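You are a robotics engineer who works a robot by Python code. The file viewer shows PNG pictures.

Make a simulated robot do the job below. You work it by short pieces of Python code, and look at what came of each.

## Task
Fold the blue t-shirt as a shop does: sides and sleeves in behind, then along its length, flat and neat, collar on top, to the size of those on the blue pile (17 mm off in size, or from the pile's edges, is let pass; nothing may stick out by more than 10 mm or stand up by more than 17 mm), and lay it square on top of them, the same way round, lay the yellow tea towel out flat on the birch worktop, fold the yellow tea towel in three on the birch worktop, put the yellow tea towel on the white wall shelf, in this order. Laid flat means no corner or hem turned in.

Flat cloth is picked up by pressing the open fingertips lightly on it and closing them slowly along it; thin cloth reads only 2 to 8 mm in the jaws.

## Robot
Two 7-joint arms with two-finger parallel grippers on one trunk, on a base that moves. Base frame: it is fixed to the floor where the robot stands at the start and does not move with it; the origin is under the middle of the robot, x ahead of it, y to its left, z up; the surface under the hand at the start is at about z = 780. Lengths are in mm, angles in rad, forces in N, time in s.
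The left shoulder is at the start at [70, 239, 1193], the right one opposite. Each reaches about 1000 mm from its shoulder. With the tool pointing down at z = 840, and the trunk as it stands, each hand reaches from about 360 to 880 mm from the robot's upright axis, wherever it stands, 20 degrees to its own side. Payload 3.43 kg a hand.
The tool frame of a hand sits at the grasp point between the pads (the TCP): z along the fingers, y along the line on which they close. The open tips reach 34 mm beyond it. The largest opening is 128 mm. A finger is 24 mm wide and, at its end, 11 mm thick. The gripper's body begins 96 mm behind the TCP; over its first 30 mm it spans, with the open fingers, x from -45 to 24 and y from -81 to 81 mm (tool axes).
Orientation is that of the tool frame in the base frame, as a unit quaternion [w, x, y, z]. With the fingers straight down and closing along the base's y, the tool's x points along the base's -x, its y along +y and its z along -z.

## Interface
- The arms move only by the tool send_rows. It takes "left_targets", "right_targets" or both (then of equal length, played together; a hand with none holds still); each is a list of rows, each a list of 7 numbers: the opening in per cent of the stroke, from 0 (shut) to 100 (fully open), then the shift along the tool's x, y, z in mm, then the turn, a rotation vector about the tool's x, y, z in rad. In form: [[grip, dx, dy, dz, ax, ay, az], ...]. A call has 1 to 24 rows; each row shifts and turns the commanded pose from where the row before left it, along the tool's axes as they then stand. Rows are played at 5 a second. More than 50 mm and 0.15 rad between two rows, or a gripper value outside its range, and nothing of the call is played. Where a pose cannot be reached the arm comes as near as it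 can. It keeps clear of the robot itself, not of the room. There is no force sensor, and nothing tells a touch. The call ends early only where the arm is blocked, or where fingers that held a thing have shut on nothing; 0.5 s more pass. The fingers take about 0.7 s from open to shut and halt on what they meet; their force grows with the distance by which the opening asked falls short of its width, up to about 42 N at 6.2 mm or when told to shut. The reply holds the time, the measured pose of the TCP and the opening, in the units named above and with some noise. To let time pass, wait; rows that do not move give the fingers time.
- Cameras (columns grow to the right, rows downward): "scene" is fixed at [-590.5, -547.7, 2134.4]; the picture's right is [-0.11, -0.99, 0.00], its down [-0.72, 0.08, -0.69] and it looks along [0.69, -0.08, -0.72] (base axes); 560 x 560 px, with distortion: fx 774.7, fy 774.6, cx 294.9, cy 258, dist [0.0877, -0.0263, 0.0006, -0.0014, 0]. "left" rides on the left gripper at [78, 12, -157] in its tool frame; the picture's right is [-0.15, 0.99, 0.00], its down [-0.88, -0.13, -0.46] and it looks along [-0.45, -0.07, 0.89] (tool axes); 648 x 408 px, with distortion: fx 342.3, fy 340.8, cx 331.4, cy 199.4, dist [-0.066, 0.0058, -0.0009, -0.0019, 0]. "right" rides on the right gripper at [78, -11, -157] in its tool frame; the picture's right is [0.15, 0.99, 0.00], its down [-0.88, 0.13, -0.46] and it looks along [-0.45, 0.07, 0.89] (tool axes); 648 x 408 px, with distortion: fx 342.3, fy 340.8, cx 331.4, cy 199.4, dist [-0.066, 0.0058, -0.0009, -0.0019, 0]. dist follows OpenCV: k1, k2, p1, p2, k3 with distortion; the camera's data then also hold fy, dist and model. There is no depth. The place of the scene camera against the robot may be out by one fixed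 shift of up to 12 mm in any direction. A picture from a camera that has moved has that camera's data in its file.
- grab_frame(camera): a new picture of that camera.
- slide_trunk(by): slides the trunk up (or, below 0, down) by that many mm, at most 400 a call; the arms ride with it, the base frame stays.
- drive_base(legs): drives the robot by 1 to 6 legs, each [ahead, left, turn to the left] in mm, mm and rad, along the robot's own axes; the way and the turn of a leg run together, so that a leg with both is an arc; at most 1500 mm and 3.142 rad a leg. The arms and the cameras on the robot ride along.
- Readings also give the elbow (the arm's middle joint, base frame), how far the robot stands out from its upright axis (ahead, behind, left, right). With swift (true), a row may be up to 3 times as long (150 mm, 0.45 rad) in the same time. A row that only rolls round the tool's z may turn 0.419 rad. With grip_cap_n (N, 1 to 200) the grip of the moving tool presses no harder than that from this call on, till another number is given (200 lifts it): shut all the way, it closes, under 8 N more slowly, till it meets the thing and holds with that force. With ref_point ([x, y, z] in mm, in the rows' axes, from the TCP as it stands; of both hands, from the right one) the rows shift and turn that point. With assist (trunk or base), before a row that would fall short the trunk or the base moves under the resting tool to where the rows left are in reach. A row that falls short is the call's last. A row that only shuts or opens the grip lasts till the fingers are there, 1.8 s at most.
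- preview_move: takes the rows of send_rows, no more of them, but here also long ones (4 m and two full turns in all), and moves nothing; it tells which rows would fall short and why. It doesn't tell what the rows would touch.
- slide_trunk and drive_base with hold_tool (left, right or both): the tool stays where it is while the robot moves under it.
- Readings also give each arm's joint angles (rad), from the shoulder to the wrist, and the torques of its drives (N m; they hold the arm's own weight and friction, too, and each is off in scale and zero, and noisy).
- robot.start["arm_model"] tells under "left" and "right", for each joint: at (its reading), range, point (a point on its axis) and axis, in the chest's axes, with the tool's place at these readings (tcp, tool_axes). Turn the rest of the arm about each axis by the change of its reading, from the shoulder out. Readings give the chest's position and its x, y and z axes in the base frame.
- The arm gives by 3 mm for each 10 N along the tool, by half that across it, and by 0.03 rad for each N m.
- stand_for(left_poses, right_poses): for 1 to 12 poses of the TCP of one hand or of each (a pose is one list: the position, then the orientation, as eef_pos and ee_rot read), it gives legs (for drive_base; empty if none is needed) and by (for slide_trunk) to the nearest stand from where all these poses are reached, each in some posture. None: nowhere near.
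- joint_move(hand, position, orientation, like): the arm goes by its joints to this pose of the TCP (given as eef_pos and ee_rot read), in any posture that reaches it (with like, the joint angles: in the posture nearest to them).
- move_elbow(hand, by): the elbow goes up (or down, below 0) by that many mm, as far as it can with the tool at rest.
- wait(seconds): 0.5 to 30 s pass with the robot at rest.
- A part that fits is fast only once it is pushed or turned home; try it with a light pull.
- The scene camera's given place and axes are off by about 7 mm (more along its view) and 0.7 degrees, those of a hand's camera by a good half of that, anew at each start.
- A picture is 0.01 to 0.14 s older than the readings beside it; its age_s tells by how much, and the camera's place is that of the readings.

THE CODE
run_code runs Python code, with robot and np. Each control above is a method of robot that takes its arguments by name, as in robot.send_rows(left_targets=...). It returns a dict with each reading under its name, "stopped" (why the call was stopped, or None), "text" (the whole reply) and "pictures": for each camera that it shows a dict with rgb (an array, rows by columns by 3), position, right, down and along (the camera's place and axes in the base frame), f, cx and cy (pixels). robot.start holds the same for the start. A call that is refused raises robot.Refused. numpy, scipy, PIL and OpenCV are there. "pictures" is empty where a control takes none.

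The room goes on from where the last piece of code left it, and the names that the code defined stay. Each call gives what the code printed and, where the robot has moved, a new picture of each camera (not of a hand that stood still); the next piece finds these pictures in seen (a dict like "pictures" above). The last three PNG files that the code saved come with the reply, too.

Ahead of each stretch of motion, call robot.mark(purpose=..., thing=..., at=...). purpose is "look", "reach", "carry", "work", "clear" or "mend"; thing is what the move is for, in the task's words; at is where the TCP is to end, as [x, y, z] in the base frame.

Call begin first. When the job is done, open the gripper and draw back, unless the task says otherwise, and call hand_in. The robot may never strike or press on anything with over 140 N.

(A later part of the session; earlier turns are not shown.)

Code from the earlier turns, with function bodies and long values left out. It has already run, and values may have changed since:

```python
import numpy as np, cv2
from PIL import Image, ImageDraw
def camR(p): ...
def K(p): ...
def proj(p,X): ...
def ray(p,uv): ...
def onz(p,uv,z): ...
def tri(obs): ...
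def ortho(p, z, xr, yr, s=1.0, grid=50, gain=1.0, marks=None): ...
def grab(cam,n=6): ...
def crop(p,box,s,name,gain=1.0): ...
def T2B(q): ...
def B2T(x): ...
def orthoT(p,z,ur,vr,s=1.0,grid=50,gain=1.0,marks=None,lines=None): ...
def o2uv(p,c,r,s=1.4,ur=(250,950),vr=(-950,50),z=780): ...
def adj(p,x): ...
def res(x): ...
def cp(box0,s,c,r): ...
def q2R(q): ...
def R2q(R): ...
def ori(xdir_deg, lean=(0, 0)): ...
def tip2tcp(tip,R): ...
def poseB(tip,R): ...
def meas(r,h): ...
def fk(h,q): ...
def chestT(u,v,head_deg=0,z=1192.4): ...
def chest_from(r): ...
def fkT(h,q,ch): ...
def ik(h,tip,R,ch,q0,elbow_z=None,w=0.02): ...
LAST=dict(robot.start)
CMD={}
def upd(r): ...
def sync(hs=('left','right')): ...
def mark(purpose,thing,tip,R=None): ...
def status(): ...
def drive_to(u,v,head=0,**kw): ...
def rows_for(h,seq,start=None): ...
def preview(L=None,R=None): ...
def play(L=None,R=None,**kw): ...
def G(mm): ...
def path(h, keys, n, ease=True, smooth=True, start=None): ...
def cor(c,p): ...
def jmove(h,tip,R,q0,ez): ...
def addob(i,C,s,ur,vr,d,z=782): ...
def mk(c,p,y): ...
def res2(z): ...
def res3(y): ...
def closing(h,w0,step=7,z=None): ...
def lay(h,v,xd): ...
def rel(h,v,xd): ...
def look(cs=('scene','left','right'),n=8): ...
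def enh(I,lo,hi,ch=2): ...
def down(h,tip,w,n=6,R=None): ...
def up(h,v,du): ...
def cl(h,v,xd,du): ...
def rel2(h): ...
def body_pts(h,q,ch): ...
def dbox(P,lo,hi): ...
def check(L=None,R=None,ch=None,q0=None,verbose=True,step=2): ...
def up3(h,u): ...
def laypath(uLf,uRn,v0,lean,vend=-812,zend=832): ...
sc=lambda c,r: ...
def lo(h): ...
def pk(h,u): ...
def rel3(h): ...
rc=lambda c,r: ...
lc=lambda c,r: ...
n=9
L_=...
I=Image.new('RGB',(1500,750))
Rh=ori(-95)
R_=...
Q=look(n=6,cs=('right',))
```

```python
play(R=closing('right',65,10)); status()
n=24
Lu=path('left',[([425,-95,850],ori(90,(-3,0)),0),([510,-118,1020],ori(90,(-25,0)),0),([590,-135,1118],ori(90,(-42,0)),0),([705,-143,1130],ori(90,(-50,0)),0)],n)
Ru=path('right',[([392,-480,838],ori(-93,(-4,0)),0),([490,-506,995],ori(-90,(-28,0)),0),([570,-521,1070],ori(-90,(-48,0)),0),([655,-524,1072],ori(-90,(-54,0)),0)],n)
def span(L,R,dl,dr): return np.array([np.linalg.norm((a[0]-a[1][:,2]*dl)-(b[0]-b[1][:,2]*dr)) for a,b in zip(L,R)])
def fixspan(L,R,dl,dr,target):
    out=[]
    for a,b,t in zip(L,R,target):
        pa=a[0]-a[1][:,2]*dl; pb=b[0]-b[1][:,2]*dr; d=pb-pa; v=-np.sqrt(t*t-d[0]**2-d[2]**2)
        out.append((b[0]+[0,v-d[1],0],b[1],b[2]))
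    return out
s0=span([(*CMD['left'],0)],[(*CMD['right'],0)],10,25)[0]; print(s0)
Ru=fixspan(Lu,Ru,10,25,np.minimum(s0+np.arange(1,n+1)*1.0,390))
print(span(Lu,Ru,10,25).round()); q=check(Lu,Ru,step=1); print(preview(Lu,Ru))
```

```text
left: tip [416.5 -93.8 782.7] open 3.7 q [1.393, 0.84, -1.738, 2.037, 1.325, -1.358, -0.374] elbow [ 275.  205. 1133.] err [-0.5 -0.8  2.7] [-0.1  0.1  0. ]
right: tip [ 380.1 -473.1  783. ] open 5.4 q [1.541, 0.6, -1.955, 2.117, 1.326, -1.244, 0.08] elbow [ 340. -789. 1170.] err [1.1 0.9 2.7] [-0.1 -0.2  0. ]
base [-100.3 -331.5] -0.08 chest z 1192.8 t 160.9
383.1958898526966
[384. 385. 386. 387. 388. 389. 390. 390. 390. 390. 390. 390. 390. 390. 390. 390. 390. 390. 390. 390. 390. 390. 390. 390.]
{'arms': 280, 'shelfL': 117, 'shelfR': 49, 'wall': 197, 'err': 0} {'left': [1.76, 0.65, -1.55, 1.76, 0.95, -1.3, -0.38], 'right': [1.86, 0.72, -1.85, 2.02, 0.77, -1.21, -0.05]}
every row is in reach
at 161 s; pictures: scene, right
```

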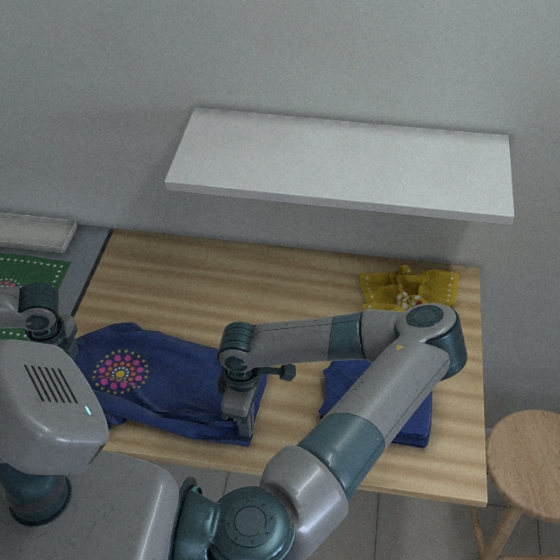

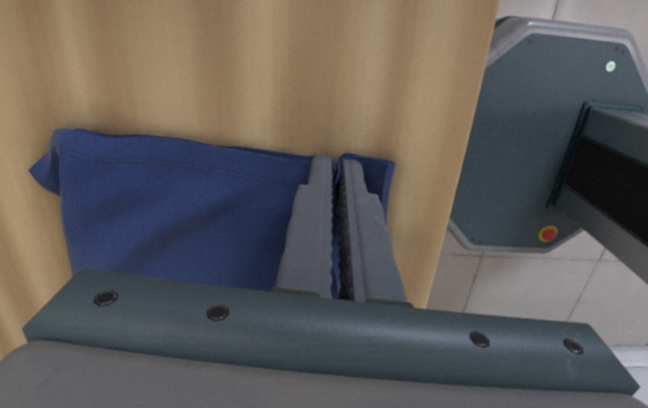

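```python
mark('mend','blue t-shirt',[705,-143,1130],ori(90,(-50,0)))
play(L=Lu,R=Ru); status()
Q=look(n=8); crop(Q['scene'],(50,130,330,380),4,'a.png',2)
```

```text
left: tip [ 705.4 -144.2 1129.4] open 3.7 q [1.773, 0.66, -1.552, 1.782, 0.953, -1.316, -0.375] elbow [ 322.  144. 1264.] err [ 0.4 -1.2 -0.6] [0.3 0.  0. ]
right: tip [ 654.5 -524.7 1072.6] open 5.3 q [1.869, 0.724, -1.845, 2.035, 0.773, -1.23, -0.04] elbow [ 300. -832. 1283.] err [-0.5  0.   0.6] [ 0.1  0.1 -0.2]
base [-100.3 -331.5] -0.08 chest z 1190.9 t 166.8
at 168 s; pictures: scene, right, left, a.png
```

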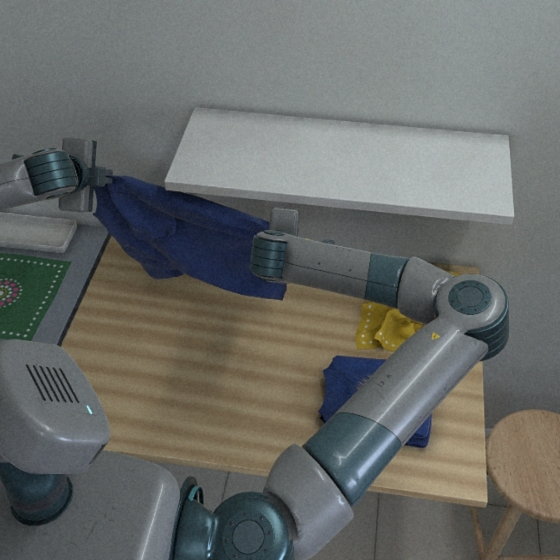

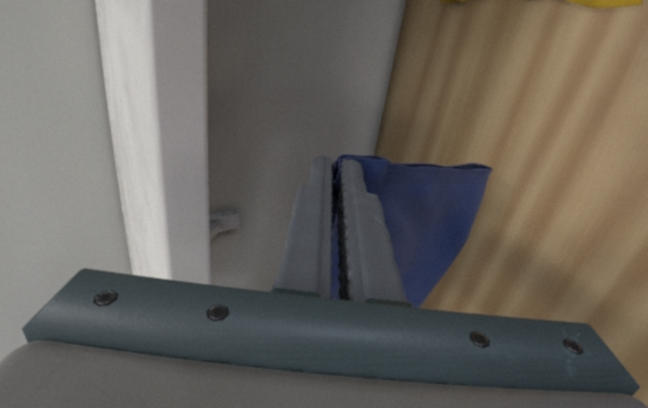

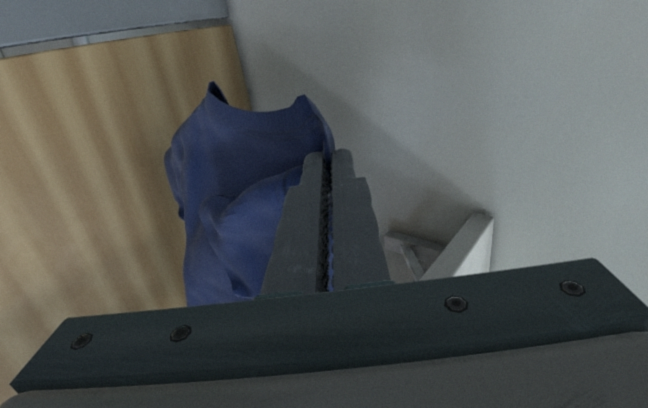

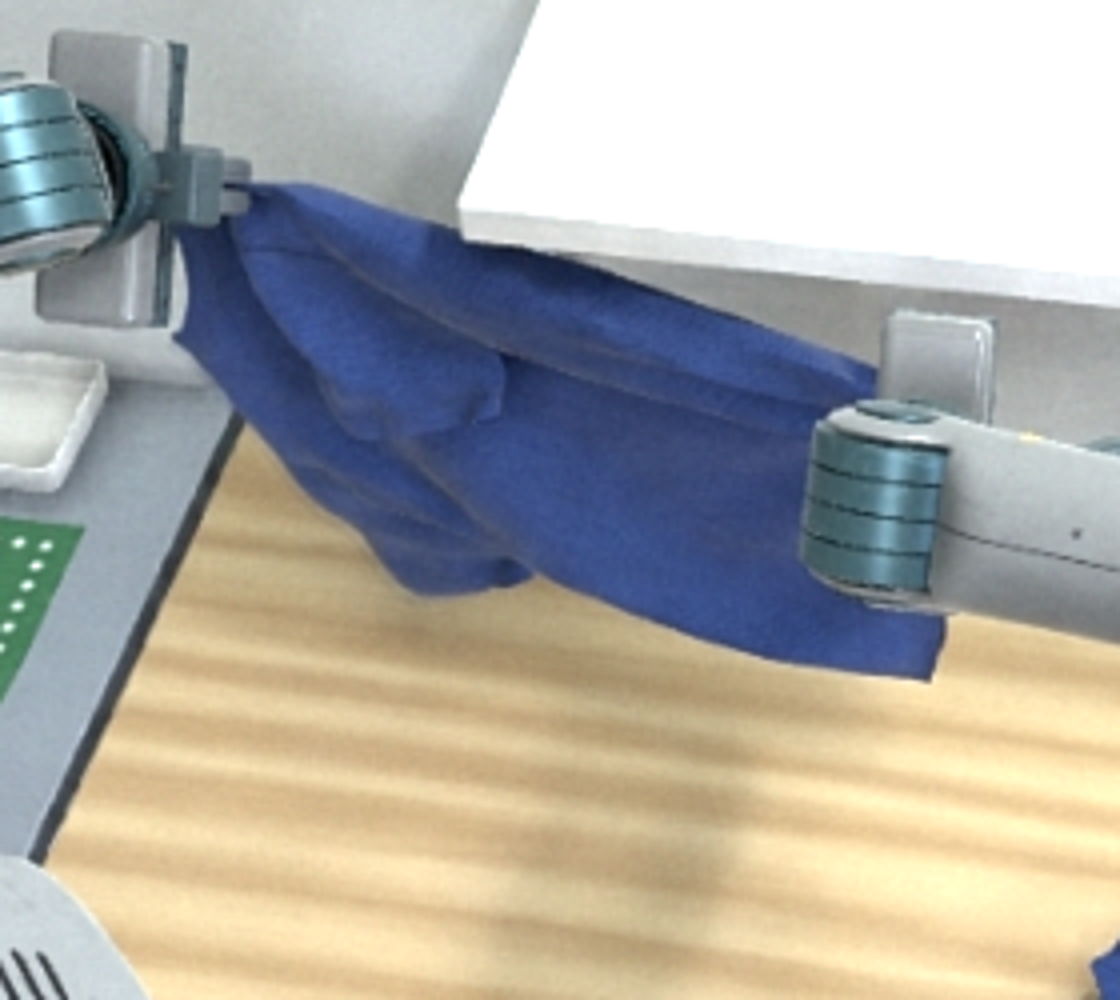

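```python
Q=look(n=24); crop(Q['scene'],(85,160,300,310),6,'a.png',2.8); crop(Q['left'],(150,70,350,310),4.5,'b.png',3); crop(Q['right'],(310,130,510,310),5,'c.png',2.6)
```

```text
at 168 s; pictures: a.png, b.png, c.png
```

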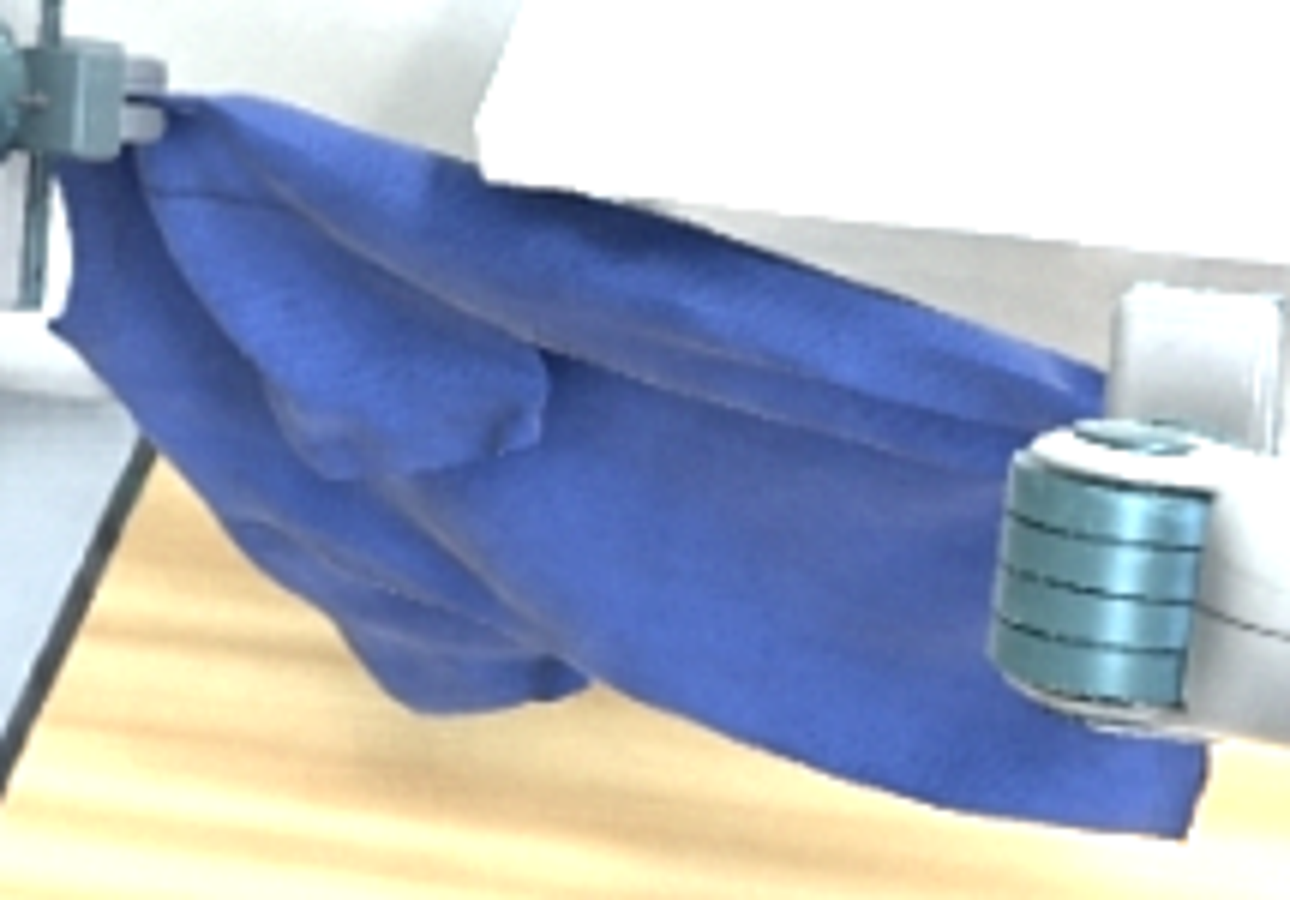

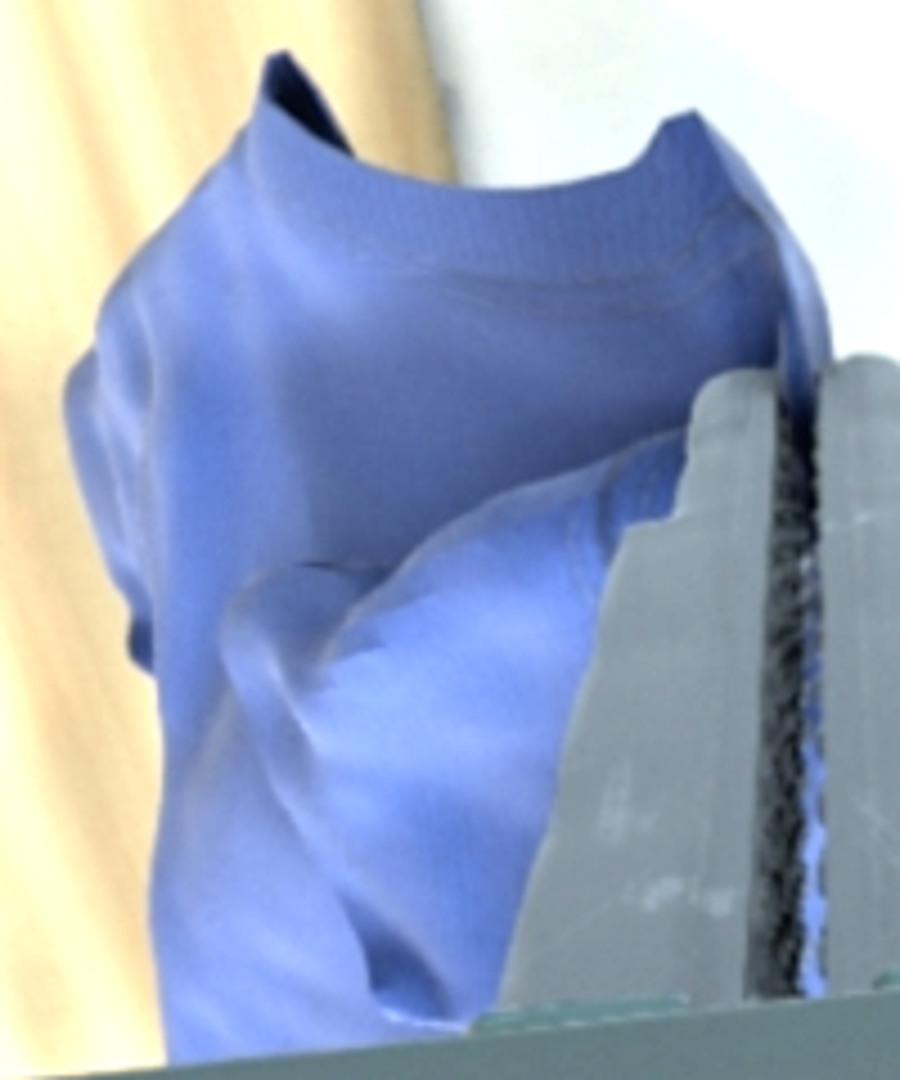

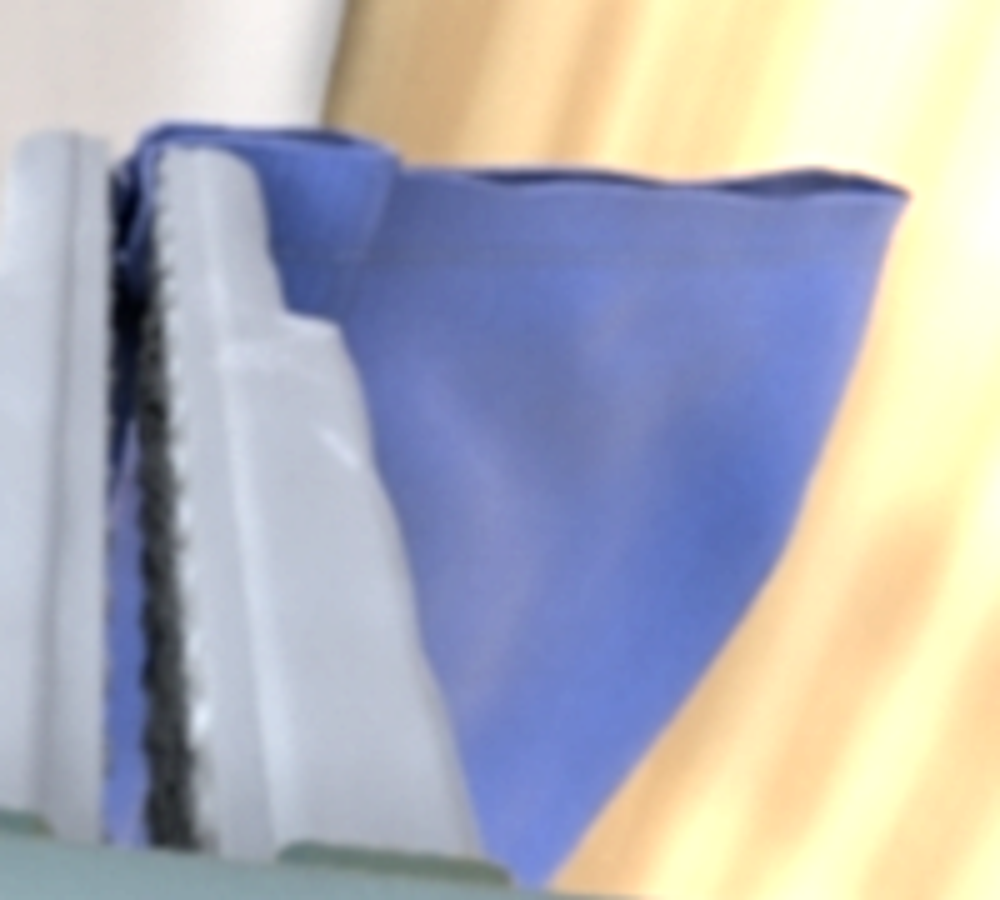

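```python
mark('mend','blue t-shirt',[500,-140,1160],ori(90,(-25,0)))
n=10
Lu=path('left',[([590,-141,1135],ori(90,(-42,0)),0),([500,-139,1160],ori(90,(-25,0)),0)],n)
Ru=path('right',[([580,-525,1085],ori(-90,(-46,0)),0),([506,-530,1146],ori(-90,(-25,0)),0)],n)
Ru=fixspan(Lu,Ru,10,25,np.linspace(390,394,n))
sh=[130,0,130,0,130,0,30,30]
Ls=[(Lu[-1][0]+[0,0,d],Lu[-1][1],0) for d in sh]; Rs=[(Ru[-1][0]+[0,0,d],Ru[-1][1],0) for d in sh]
check(Lu+Ls,Ru+Rs,step=1); print(preview(Lu+Ls,Ru+Rs))
play(L=Lu,R=Ru); t0=LAST['clock']; play(L=Ls,R=Rs,swift=True); print('shake took',LAST['clock']-t0); status()
Q=look(n=12); crop(Q['scene'],(30,150,330,400),4,'a.png',2.4)
```

```text
{'arms': 287, 'shelfL': 119, 'shelfR': 55, 'wall': 209, 'err': 0} {'left': [1.98, 0.72, -1.4, 1.97, 1.61, -1.72, -0.32], 'right': [2.13, 0.75, -1.64, 1.98, 1.65, -1.54, -0.34]}
every row is in reach
shake took 2.6999999999999886
left: tip [ 499.8 -140.  1189.8] open 3.5 q [1.997, 0.723, -1.415, 1.983, 1.618, -1.714, -0.311] elbow [ 281.  167. 1337.] err [-0.2 -1.  -0.2] [ 0.3 -0.   0. ]
right: tip [ 505.2 -532.  1176.5] open 5.3 q [2.178, 0.747, -1.702, 1.991, 1.676, -1.503, -0.339] elbow [ 249. -839. 1380.] err [-0.8  1.   0.5] [ 0.2 -0.1  0.2]
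base [-100.4 -331.5] -0.08 chest z 1190.5 t 173.6
at 176 s; pictures: scene, right, left, a.png
```

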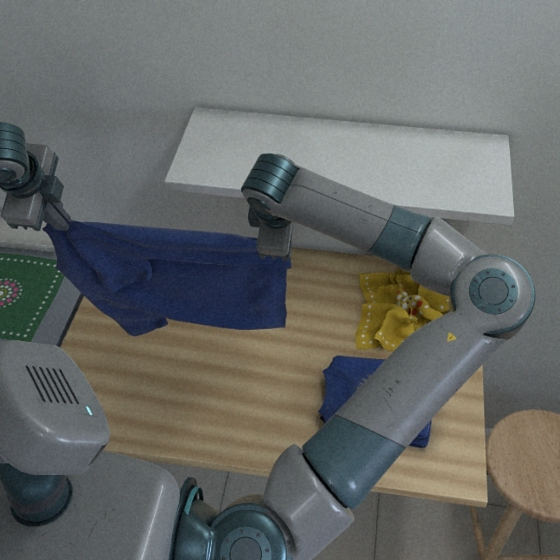

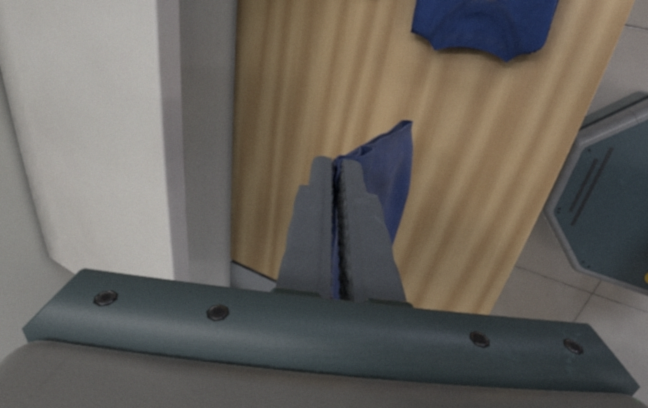

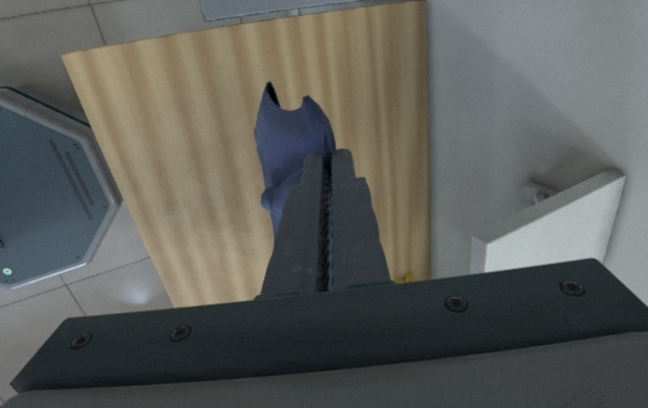

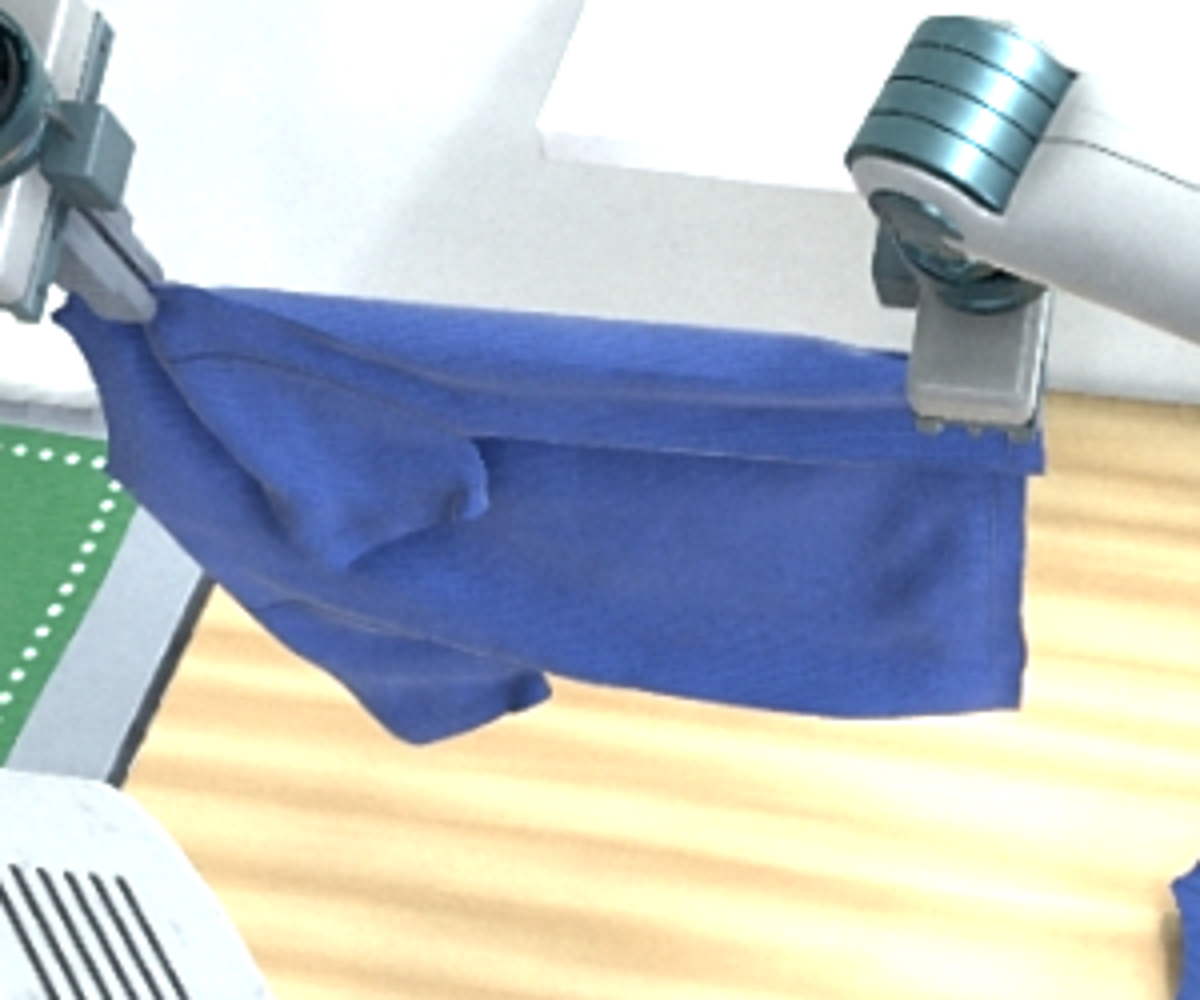

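```python
def onu(p,uv,uu):
    d=B2T(ray(p,uv)[0]); o=B2T(p['position']); return (o+d*(uu-o[0])/d[0]).round()
for n_,(c,r) in dict(ridge=(600,312),flapedge=(600,445),pit=(475,438),nearTip=(335,570),nearCuff=(487,512),farTip=(415,745),farCuff=(550,695),faredge=(620,688),farhem=(1020,708),flaphem=(1043,473)).items(): print(n_,onu(Q['scene'],cp((30,150),4,c,r),497))
tl,Rl_=CMD['left']; tr,Rr_=CMD['right']
sh=[110,240,100,-40,100,240,100,-40,100,240,100,-40,-10,-10]
Ls=[(tl+[0,0,d],Rl_,0) for d in sh]; Rs=[(tr+[0,0,d],Rr_,0) for d in sh]
check(Ls,Rs,step=1); pv=preview(Ls,Rs); print(pv)
if pv.startswith('every'):
    t0=LAST['clock']; play(L=Ls,R=Rs,swift=True); print('shake took',LAST['clock']-t0); status()
    Q=look(n=12); crop(Q['scene'],(30,150,330,400),4,'a.png',2.4)
```

```text
ridge [ 497. -353. 1211.]
flapedge [ 497. -344. 1128.]
pit [ 497. -286. 1124.]
nearTip [ 497. -204. 1021.]
nearCuff [ 497. -285. 1074.]
farTip [ 497. -224.  891.]
farCuff [ 497. -300.  944.]
faredge [ 497. -336.  955.]
farhem [ 497. -534.  974.]
flaphem [ 497. -545. 1139.]
{'arms': 290, 'shelfL': 201, 'shelfR': 146, 'wall': 378, 'err': 0} {'left': [1.96, 0.72, -1.4, 1.99, 1.59, -1.71, -0.31], 'right': [2.11, 0.76, -1.64, 2.0, 1.63, -1.54, -0.33]}
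every row is in reach
shake took 6.800000000000011
left: tip [ 500.3 -139.5 1179.7] open 3.5 q [2.187, 0.731, -1.7, 2.002, 1.684, -1.511, -0.314] elbow [ 251.  169. 1386.] err [ 0.3 -0.5 -0.3] [ 0.3 -0.   0. ]
right: tip [ 505.6 -532.2 1166.4] open 5.3 q [2.176, 0.749, -1.726, 2.012, 1.658, -1.484, -0.321] elbow [ 250. -839. 1379.] err [-0.4  0.8  0.4] [-0.2 -0.2 -0. ]
base [-100.2 -331.5] -0.08 chest z 1192.1 t 180.4
at 183 s; pictures: scene, right, left, a.png
```

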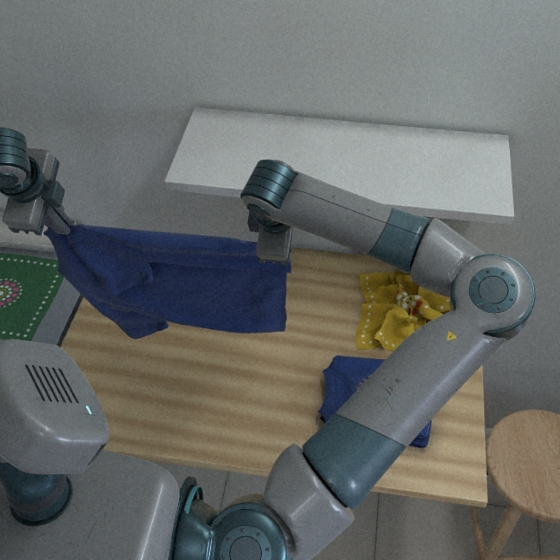

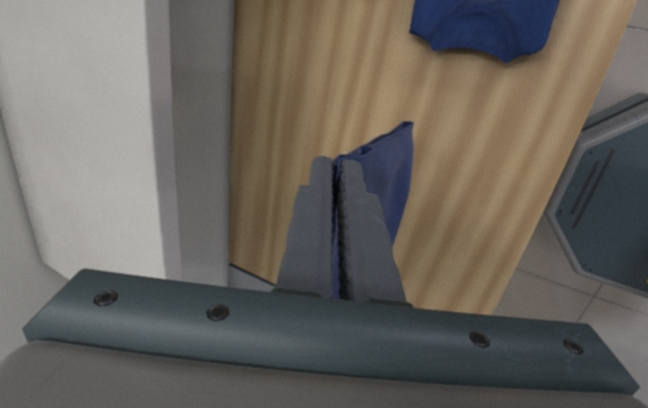

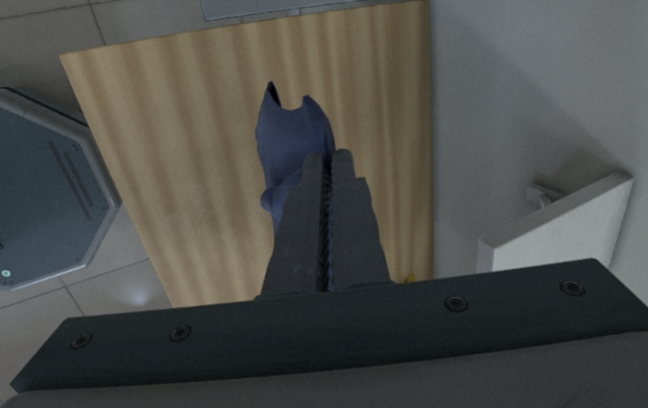

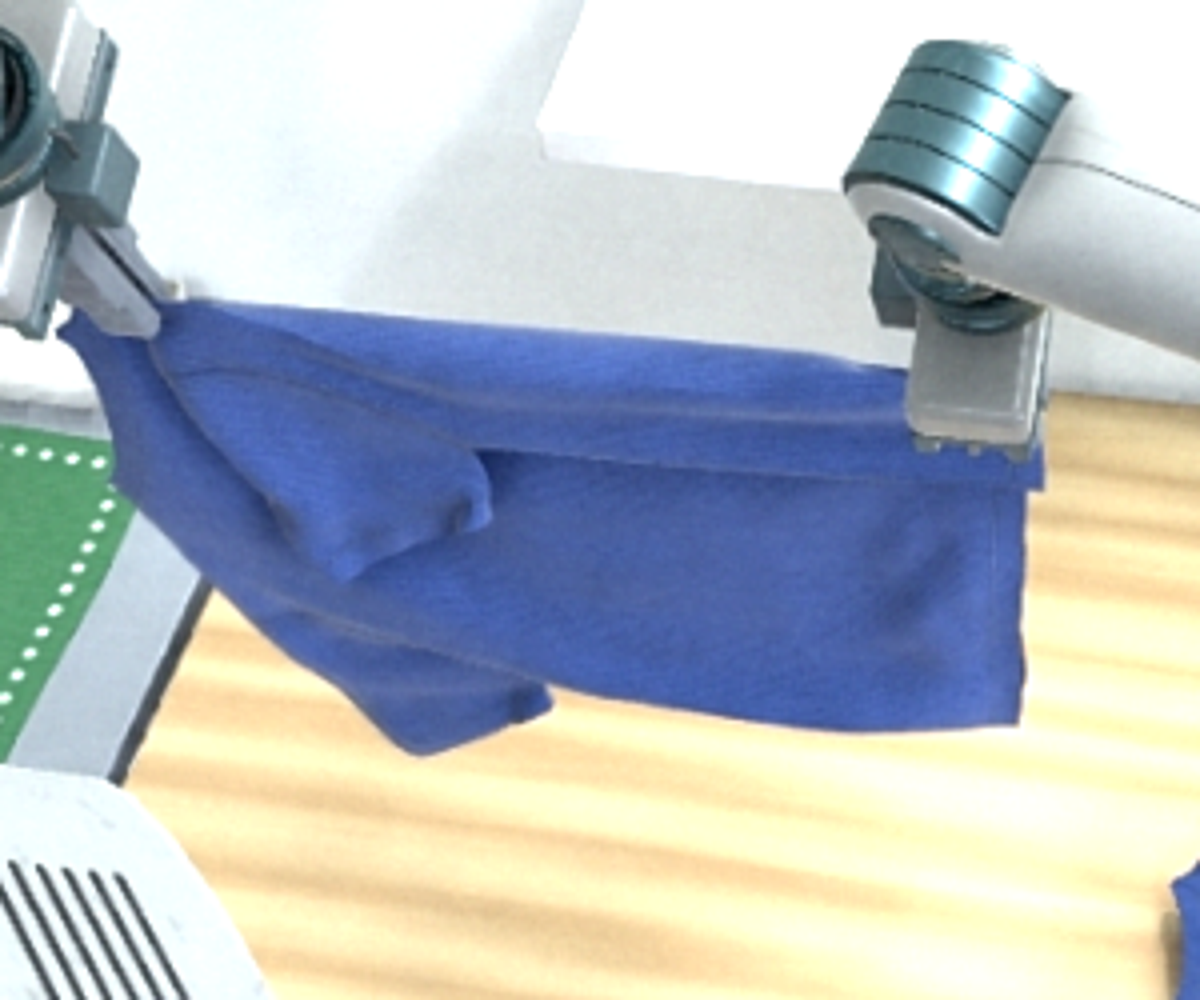

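```python
mark('mend','blue t-shirt',[375,-139,792],ori(90,(-20,0)))
n=10
La=path('left',[([590,-141,1150],ori(90,(-42,0)),0),([700,-142,1122],ori(90,(-50,0)),0)],n)
Ra=path('right',[([570,-527,1100],ori(-90,(-46,0)),0),([665,-526,1070],ori(-90,(-54,0)),0)],n)
n=22
Lb=path('left',[([692,-141,1088],None,0),([642,-139,1021],ori(90,(-40,0)),0),([455,-139,845],ori(90,(-22,0)),0),([377,-139,793],ori(90,(-20,0)),0)],n,start=La[-1])
Rb=path('right',[([670,-528,1052],None,0),([646,-529,1003],ori(-90,(-46,0)),0),([468,-529,833],ori(-90,(-25,0)),0),([391,-529,794],ori(-90,(-25,0)),0)],n,start=Ra[-1])
Lu=La+Lb; Ru=fixspan(Lu,Ra+Rb,10,25,np.r_[np.full(24,393.),np.linspace(393,391,8)])
check(Lu,Ru,step=1); pv=preview(Lu,Ru); print(pv)
if pv.startswith('every'):
    play(L=Lu[:10],R=Ru[:10]); play(L=Lu[10:],R=Ru[10:]); status()
    Q=look(n=12); orthoT(Q['scene'],785,(300,800),(-620,-50),2,gain=1.9).save('a.png')
```

```text
{'arms': 287, 'shelfL': 106, 'shelfR': 42, 'wall': 202, 'err': 0} {'left': [1.52, 0.75, -2.04, 2.4, 0.8, -1.34, 0.25], 'right': [1.5, 0.77, -2.05, 2.41, 0.68, -1.36, 0.27]}
every row is in reach
left: tip [ 375.8 -138.3  792.9] open 3.5 q [1.508, 0.754, -2.033, 2.409, 0.803, -1.353, 0.246] elbow [ 301.  179. 1159.] err [-1.2  0.7 -0.1] [ 0.4  0.4 -0.1]
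right: tip [ 391.2 -529.7  794.3] open 5.3 q [1.496, 0.766, -2.058, 2.423, 0.668, -1.368, 0.281] elbow [ 298. -848. 1154.] err [ 0.2 -0.   0.3] [ 0.2 -0.1  0.2]
base [-100.3 -331.5] -0.08 chest z 1193.8 t 191.3
at 191 s; pictures: scene, right, left, a.png
```

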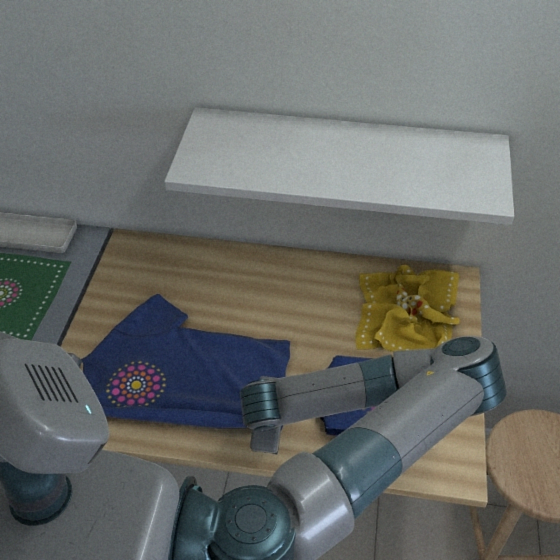

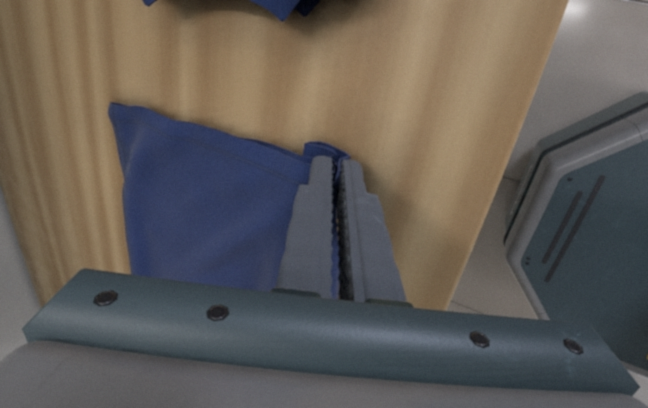

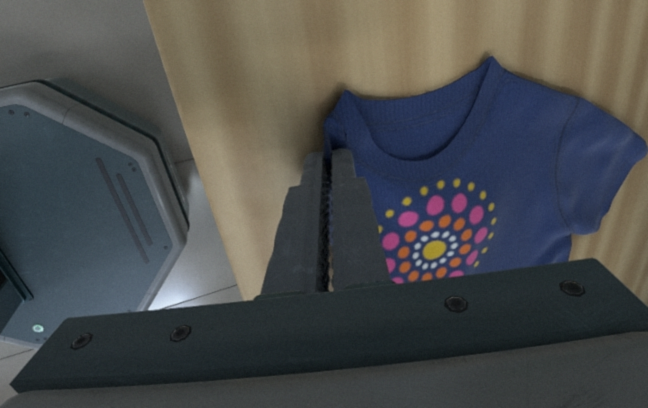

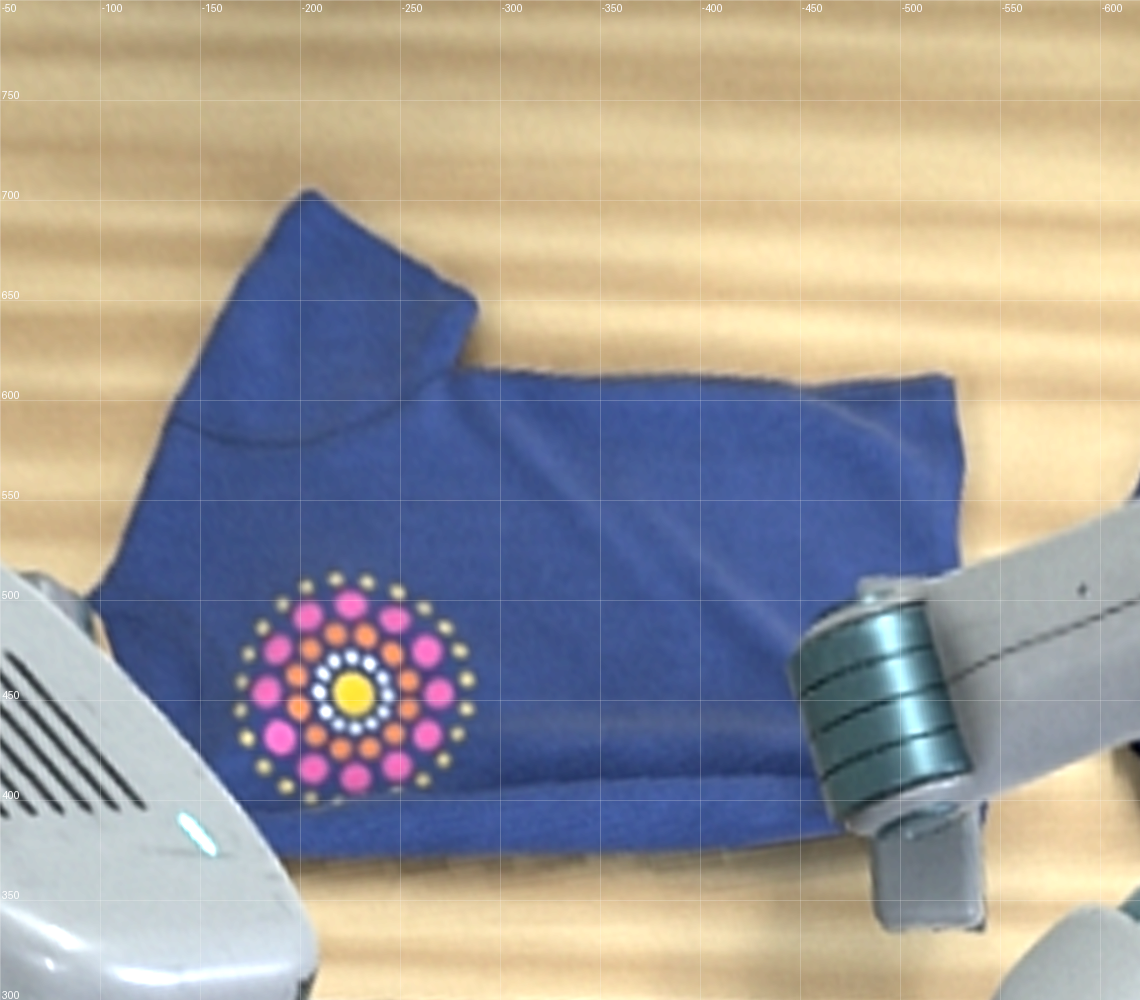

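```python
mark('clear','blue t-shirt',[360,-139,825],ori(90,(-20,0)))
tl,Rl_=CMD['left']; tr,Rr_=CMD['right']
play(L=[(tl+[-.5,0,1],Rl_,G(14)),(tl+[-2,0,3],Rl_,G(26)),(tl+[-8,0,10],Rl_,G(32)),(tl+[-14,0,20],Rl_,G(34)),(tl+[-16,0,36],ori(90,(-16,0)),G(34))],
     R=[(tr+[-.5,0,1],Rr_,G(16)),(tr+[-3,0,4],Rr_,G(28)),(tr+[-13,0,10],ori(-90,(-23,0)),G(34)),(tr+[-26,0,20],ori(-90,(-20,0)),G(36)),(tr+[-30,0,38],ori(-90,(-16,0)),G(36))])
mark('mend','blue t-shirt',[537,-139,782])
n=8
play(L=path('left',[([385,-139,872],ori(90,(-12,0)),G(38)),([500,-139,880],ori(90),G(42))],n),R=path('right',[([385,-525,872],ori(-90,(-12,0)),G(38)),([500,-518,880],ori(-90),G(42))],n))
status()
Q=look(n=16)
orthoT(Q['scene'],785,(320,740),(-600,-50),2.4,gain=1.9).save('a.png')
I=Image.new('RGB',(1500,1050))
I.paste(orthoT(Q['left'],787,(320,740),(-350,-50),2.5,gain=2.1),(0,0)); I.paste(orthoT(Q['right'],787,(320,740),(-600,-300),2.5,gain=1.9),(750,0)); I.save('b.png')
crop(Q['right'],(380,110,520,220),8,'c.png',2.5)
```

```text
left: tip [ 499.  -138.3  879.6] open 40.6 q [1.719, 0.656, -1.89, 1.815, 1.634, -1.321, -0.443] elbow [ 327.  144. 1234.] err [-1.   0.7 -0.4] [-0.   0.3 -0.3]
right: tip [ 499.6 -517.5  880.9] open 40.3 q [1.724, 0.637, -1.895, 1.815, 1.634, -1.316, -0.422] elbow [ 331. -801. 1236.] err [-0.4  0.5  0.9] [-0.2 -0.   0.2]
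base [-100.3 -331.5] -0.08 chest z 1190.5 t 195.3
at 195 s; pictures: scene, right, left, a.png, b.png, c.png
```

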